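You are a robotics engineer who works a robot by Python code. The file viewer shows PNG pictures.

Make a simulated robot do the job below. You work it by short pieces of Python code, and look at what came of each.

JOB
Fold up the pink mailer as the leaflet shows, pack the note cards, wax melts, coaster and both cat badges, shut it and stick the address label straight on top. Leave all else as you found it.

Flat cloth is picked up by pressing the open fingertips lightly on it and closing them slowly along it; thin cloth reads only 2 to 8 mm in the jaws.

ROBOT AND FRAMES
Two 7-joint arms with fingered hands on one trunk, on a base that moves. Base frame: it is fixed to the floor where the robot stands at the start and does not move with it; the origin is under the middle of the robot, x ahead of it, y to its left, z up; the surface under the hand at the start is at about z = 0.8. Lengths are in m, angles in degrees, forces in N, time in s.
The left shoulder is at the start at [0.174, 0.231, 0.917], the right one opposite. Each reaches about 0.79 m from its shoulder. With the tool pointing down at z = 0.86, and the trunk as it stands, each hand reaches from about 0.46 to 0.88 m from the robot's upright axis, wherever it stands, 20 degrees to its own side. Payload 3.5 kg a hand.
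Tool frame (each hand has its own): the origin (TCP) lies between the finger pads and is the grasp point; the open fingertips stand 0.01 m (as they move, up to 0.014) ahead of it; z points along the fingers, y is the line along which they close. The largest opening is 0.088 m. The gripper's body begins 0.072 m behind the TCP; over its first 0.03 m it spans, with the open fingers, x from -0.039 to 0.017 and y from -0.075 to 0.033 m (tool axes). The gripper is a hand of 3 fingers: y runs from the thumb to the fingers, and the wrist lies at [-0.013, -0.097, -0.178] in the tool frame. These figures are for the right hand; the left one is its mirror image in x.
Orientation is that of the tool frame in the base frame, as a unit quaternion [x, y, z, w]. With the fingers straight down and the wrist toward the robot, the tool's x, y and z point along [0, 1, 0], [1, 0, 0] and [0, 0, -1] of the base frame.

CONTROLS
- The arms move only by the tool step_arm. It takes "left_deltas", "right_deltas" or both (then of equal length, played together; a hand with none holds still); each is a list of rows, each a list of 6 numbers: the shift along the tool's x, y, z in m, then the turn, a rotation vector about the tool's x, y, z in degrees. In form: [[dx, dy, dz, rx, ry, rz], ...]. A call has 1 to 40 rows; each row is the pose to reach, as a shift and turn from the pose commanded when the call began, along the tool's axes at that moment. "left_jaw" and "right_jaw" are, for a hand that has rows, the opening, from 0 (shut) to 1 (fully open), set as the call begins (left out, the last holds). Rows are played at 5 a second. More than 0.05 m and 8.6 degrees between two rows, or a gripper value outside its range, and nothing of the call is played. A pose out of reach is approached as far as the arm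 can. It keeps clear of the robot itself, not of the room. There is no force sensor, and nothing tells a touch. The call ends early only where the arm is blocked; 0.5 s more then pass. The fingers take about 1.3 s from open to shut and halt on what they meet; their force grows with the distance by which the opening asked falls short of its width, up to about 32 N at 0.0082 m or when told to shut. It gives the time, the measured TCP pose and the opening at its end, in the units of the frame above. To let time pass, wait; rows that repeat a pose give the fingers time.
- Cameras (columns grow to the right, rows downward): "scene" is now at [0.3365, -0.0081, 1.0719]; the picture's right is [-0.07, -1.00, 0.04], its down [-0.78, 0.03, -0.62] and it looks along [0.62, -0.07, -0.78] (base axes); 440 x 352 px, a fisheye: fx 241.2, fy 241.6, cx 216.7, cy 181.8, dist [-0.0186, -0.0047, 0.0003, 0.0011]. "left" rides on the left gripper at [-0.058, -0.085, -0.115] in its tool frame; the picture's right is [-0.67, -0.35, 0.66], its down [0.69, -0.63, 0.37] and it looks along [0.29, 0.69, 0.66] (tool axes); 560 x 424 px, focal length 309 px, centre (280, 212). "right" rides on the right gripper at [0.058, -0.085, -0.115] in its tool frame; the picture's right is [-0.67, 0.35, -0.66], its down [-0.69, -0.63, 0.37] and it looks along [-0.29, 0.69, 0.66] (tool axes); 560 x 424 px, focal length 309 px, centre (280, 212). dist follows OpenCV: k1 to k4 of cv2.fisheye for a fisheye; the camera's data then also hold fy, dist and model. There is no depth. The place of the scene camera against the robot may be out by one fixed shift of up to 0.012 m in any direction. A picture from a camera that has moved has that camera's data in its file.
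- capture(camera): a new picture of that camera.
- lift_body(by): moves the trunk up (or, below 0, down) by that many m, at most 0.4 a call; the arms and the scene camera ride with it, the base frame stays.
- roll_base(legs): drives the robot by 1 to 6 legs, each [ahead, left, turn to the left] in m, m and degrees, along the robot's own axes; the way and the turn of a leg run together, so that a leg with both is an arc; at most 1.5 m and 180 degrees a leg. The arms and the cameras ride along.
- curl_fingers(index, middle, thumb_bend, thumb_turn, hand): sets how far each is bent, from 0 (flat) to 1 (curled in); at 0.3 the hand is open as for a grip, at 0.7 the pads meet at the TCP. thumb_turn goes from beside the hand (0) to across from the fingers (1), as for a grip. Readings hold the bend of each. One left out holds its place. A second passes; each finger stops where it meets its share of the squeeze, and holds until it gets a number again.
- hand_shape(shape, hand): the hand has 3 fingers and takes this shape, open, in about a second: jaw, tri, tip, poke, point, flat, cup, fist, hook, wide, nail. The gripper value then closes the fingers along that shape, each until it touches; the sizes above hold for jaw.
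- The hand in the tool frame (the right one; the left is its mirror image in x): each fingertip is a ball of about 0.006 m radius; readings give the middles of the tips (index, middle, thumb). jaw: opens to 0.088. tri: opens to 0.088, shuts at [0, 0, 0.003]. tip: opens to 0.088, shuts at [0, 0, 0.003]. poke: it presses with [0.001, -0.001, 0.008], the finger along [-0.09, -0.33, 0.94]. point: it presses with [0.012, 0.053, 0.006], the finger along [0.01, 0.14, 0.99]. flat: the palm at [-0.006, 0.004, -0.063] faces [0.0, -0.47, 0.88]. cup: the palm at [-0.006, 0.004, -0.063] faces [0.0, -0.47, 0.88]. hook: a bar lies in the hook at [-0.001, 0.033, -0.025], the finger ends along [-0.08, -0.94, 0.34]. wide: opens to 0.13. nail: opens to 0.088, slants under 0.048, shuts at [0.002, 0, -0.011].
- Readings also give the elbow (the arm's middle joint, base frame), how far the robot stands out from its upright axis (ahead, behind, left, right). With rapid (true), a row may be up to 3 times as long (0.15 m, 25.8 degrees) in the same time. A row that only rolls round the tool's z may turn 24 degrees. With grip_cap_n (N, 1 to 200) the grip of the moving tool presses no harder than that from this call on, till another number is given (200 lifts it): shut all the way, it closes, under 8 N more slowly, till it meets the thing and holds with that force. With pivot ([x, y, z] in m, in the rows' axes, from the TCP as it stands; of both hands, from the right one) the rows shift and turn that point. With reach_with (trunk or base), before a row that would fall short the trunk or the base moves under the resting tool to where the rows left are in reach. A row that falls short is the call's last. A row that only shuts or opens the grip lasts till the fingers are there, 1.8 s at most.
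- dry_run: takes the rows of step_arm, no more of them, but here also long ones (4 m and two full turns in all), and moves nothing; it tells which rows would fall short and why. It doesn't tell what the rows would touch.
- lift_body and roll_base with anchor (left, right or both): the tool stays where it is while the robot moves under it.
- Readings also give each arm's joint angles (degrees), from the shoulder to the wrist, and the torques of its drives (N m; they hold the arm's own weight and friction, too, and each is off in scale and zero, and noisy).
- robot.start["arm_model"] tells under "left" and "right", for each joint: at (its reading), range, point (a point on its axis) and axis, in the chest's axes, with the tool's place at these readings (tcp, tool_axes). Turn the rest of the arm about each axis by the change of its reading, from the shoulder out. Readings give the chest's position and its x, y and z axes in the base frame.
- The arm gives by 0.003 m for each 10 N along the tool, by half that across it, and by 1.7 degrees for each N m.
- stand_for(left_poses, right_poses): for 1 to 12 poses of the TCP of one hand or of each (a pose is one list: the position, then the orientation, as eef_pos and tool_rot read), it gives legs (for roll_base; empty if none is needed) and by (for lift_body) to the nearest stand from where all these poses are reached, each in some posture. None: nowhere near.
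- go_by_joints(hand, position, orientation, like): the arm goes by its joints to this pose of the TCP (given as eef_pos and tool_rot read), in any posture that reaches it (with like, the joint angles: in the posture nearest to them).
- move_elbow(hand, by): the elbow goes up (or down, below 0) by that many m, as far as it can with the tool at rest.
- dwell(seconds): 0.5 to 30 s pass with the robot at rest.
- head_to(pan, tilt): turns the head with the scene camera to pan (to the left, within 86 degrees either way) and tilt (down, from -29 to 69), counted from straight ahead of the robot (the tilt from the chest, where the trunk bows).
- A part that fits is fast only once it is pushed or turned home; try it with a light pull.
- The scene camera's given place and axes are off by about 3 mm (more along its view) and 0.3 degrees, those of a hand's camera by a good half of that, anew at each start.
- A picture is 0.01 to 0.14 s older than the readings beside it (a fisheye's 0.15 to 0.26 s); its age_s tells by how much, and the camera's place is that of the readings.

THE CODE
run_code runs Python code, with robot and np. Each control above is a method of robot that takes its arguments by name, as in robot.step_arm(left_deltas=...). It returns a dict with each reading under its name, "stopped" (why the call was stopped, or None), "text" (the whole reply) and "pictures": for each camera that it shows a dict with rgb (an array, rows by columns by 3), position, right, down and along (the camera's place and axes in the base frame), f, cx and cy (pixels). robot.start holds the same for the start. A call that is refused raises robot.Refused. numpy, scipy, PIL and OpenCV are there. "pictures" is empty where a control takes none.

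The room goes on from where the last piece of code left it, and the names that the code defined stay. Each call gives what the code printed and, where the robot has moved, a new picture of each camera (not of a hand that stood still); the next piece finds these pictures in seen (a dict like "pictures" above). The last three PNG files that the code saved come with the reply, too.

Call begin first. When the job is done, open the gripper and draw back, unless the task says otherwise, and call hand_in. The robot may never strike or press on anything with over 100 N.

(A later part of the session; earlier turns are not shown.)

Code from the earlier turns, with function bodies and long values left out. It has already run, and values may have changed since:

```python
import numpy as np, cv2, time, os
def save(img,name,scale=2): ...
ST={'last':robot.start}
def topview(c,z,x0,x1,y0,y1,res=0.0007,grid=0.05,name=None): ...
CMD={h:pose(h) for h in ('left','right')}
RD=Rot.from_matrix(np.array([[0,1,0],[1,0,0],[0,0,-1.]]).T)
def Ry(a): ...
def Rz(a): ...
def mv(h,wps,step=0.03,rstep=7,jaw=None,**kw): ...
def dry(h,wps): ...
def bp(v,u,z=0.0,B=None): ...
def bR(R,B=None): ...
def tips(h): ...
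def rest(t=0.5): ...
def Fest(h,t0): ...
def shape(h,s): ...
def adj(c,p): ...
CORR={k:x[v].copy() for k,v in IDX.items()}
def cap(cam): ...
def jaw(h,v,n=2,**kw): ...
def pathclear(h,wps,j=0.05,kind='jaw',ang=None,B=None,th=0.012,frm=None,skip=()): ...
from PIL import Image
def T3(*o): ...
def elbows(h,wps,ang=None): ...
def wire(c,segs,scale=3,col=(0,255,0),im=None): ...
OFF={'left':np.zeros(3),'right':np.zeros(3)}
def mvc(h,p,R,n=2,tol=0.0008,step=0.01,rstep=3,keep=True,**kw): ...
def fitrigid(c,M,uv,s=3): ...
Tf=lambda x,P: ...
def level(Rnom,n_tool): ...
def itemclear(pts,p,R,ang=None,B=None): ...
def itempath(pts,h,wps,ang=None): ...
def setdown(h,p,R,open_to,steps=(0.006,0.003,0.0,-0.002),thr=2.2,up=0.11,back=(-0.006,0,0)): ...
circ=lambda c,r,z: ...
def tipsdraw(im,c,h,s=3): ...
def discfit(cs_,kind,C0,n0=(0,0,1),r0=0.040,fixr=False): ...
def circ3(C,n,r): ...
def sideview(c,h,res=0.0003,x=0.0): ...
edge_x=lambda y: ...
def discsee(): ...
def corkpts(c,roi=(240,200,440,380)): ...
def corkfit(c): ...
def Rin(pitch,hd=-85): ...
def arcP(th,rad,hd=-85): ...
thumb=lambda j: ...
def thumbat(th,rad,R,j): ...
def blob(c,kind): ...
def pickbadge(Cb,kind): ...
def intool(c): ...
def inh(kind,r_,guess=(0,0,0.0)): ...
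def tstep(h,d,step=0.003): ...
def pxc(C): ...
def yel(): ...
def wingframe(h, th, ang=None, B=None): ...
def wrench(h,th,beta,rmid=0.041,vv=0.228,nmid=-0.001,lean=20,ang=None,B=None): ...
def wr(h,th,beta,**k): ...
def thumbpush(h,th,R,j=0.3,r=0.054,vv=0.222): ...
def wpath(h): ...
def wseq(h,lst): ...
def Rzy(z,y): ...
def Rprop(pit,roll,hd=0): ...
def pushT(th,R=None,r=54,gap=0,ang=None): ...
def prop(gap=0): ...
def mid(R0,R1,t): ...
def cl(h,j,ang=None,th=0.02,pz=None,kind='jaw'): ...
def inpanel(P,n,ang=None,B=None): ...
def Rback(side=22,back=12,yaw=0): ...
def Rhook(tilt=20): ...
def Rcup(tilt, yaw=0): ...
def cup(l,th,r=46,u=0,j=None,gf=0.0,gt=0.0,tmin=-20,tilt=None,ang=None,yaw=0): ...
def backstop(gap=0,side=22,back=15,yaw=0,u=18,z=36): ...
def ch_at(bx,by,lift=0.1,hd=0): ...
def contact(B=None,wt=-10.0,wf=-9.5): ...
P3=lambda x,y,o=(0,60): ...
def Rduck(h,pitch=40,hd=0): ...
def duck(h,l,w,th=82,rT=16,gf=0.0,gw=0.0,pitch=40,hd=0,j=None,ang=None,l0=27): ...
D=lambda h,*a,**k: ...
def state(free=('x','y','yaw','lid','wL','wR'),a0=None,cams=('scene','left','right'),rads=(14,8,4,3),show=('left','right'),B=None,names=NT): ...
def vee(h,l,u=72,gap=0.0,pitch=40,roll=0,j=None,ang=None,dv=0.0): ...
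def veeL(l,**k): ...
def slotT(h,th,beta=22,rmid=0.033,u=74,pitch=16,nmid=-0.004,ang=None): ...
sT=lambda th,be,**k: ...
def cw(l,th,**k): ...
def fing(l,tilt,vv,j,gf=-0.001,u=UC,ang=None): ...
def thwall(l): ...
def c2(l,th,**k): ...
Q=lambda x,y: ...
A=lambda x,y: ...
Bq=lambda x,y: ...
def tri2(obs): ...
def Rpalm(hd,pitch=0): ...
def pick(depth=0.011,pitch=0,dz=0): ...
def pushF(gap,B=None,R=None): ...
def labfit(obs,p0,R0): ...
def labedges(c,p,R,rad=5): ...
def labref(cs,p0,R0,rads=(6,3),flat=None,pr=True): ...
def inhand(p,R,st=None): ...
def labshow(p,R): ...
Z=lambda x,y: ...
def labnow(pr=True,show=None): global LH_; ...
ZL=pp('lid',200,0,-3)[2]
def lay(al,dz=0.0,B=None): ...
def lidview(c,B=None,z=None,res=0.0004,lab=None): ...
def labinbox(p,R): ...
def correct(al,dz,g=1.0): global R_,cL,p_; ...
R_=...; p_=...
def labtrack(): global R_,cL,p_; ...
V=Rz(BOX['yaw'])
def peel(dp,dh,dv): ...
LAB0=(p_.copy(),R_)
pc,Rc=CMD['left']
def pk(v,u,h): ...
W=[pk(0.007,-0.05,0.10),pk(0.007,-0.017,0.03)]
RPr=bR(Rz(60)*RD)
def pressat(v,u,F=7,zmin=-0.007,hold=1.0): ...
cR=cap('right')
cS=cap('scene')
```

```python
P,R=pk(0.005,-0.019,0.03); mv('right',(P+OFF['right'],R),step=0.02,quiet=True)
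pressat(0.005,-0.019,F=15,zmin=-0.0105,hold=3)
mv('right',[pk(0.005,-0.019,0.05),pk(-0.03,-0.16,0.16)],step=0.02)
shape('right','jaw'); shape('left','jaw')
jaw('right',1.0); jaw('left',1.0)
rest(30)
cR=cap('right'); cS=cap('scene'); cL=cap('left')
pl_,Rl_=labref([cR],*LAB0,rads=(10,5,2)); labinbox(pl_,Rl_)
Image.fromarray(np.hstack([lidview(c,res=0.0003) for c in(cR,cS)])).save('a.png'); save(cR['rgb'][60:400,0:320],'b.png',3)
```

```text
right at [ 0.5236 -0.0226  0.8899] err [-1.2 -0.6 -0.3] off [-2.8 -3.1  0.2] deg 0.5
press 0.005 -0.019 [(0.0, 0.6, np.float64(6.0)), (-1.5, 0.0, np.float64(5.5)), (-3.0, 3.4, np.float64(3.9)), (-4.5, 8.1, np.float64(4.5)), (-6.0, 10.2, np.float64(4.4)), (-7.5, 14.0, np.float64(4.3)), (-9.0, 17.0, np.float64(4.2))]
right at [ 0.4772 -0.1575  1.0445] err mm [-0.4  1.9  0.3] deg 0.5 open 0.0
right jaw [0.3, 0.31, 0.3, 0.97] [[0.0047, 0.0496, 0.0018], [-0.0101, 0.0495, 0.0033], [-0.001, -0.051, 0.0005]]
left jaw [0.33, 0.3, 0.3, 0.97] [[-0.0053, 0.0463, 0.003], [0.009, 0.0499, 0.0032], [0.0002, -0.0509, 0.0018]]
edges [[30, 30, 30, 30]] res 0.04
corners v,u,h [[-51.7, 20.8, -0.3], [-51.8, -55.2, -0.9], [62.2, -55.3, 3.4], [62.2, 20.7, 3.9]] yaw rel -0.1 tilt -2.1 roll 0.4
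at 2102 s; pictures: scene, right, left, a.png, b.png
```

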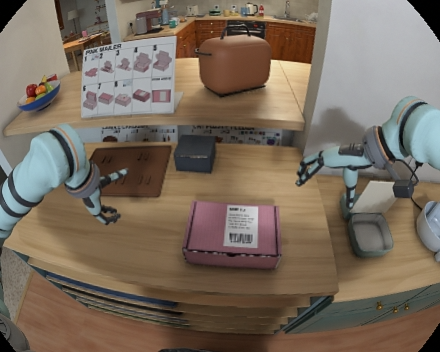

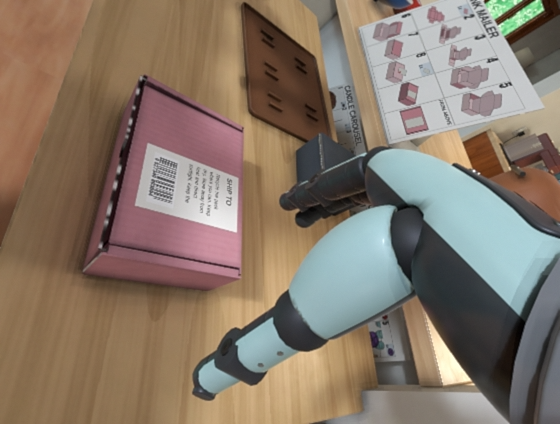

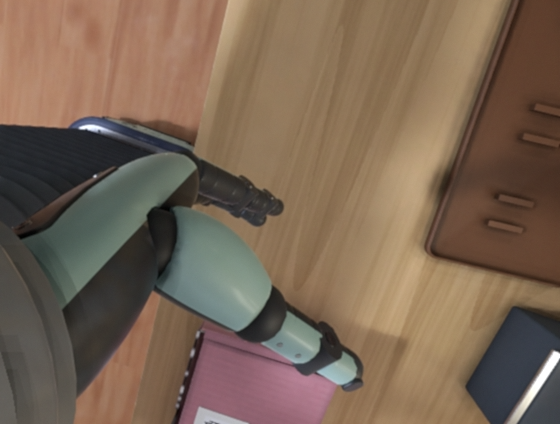

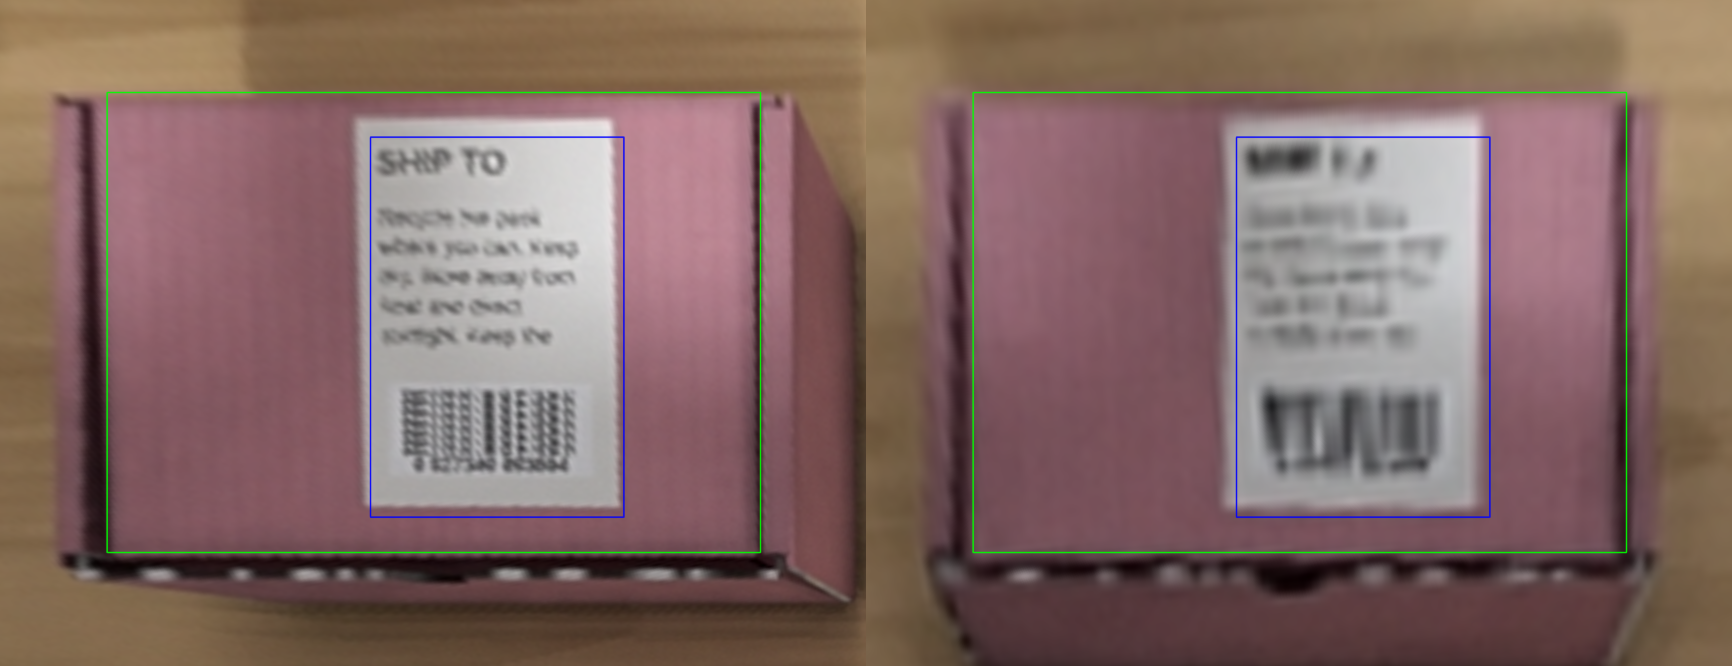

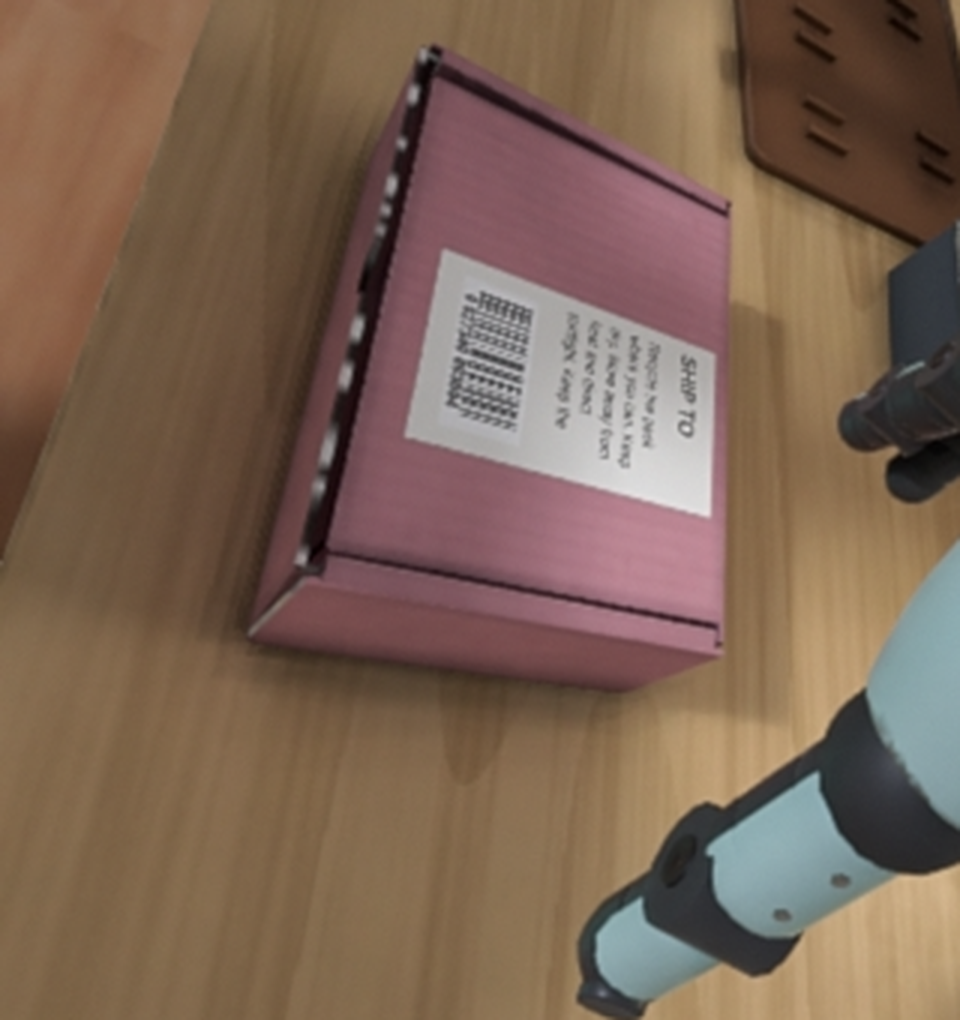

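```python
pl,Rl=CMD['left']; pr_,Rr=CMD['right']
WL=[(pl+[-0.01,0.08,0.08],Rl)]; WR=[(pr_+[-0.02,-0.06,0.06],Rr)]
tl,tr=dry('left',WL).split('\n')[0],dry('right',WR).split('\n')[0]; print(tl,tr)
if tl.startswith('every'): mv('left',WL,step=0.02)
if tr.startswith('every'): mv('right',WR,step=0.02)
rest(2)
c0=dict(robot.start['pictures']['scene']); c0['cam']='scene'; c0=adj(c0,CORR['scene']); c1=cap('scene')
Image.fromarray(np.hstack([topview(c,0.805,0.35,1.0,-0.45,0.62,res=0.0012,grid=0.1) for c in(c0,c1)])).save('a.png')
print(ST['last']['left_opening'],ST['last']['right_opening'],ST['last']['left_eef_pos'],ST['last']['right_eef_pos'])
```

```text
every row is in reach every row is in reach
left at [0.5112 0.3206 1.0695] err mm [ 1.2  0.6 -0.5] deg 0.1 open 0.0869
right at [ 0.4571 -0.218   1.1031] err mm [-0.5  1.4 -1.1] deg 0.5 open 0.0871
0.0869 0.0871 [0.5112, 0.3208, 1.0687] [0.4568, -0.218, 1.1031]
at 2108 s; pictures: scene, right, left, a.png
```

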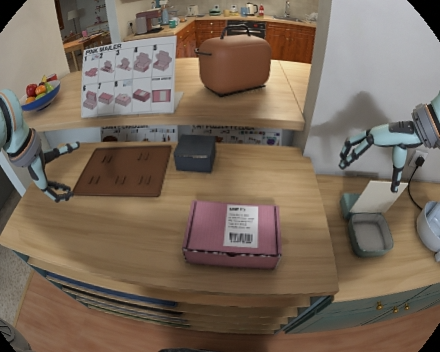

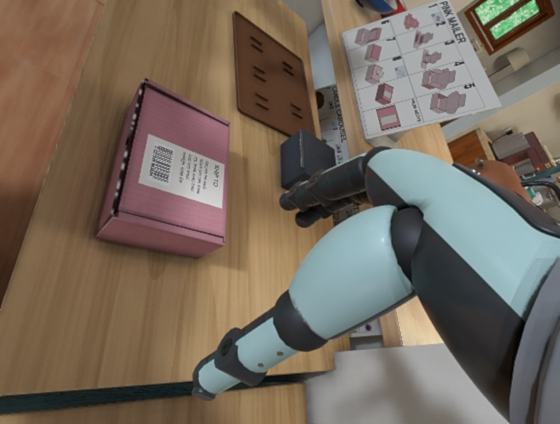

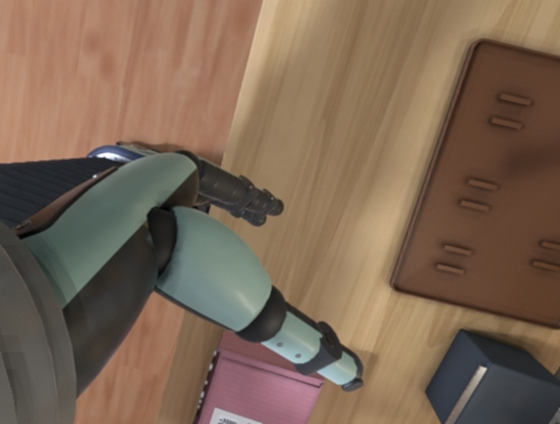

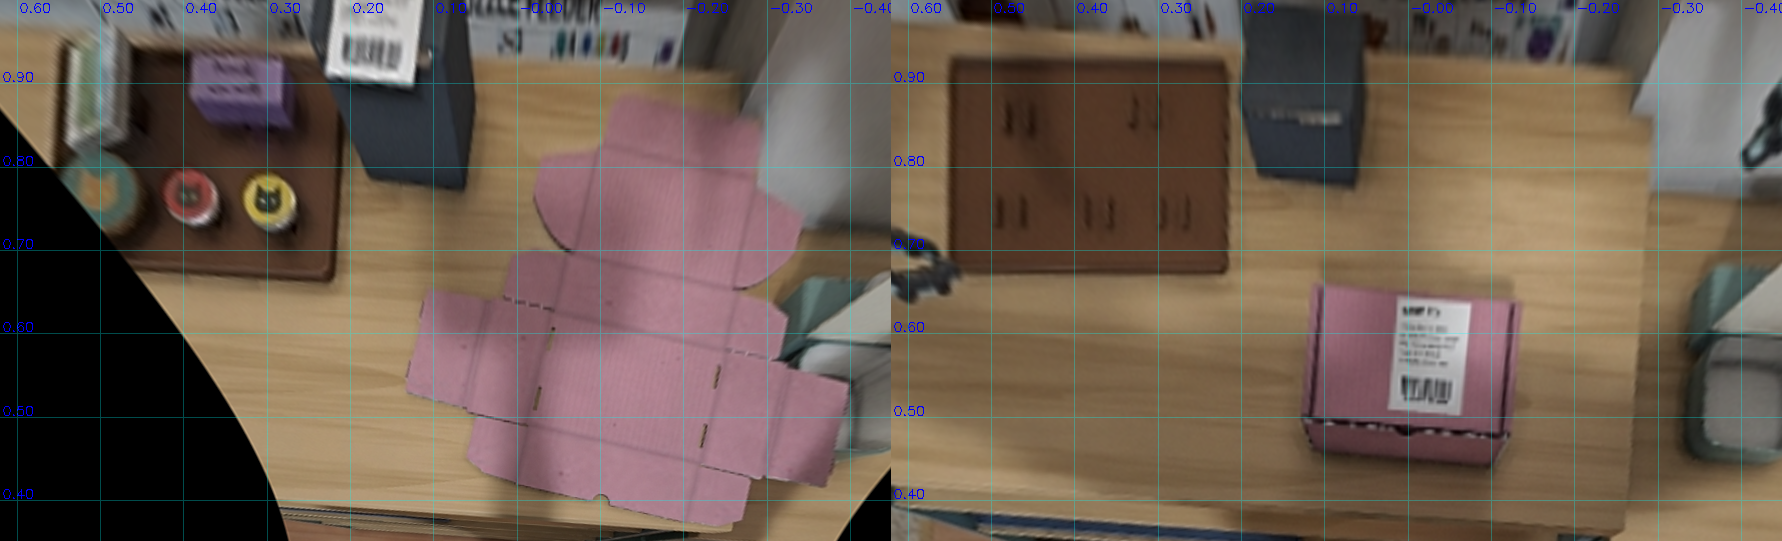

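Request:
hand_in()

```text
Handed in.
```

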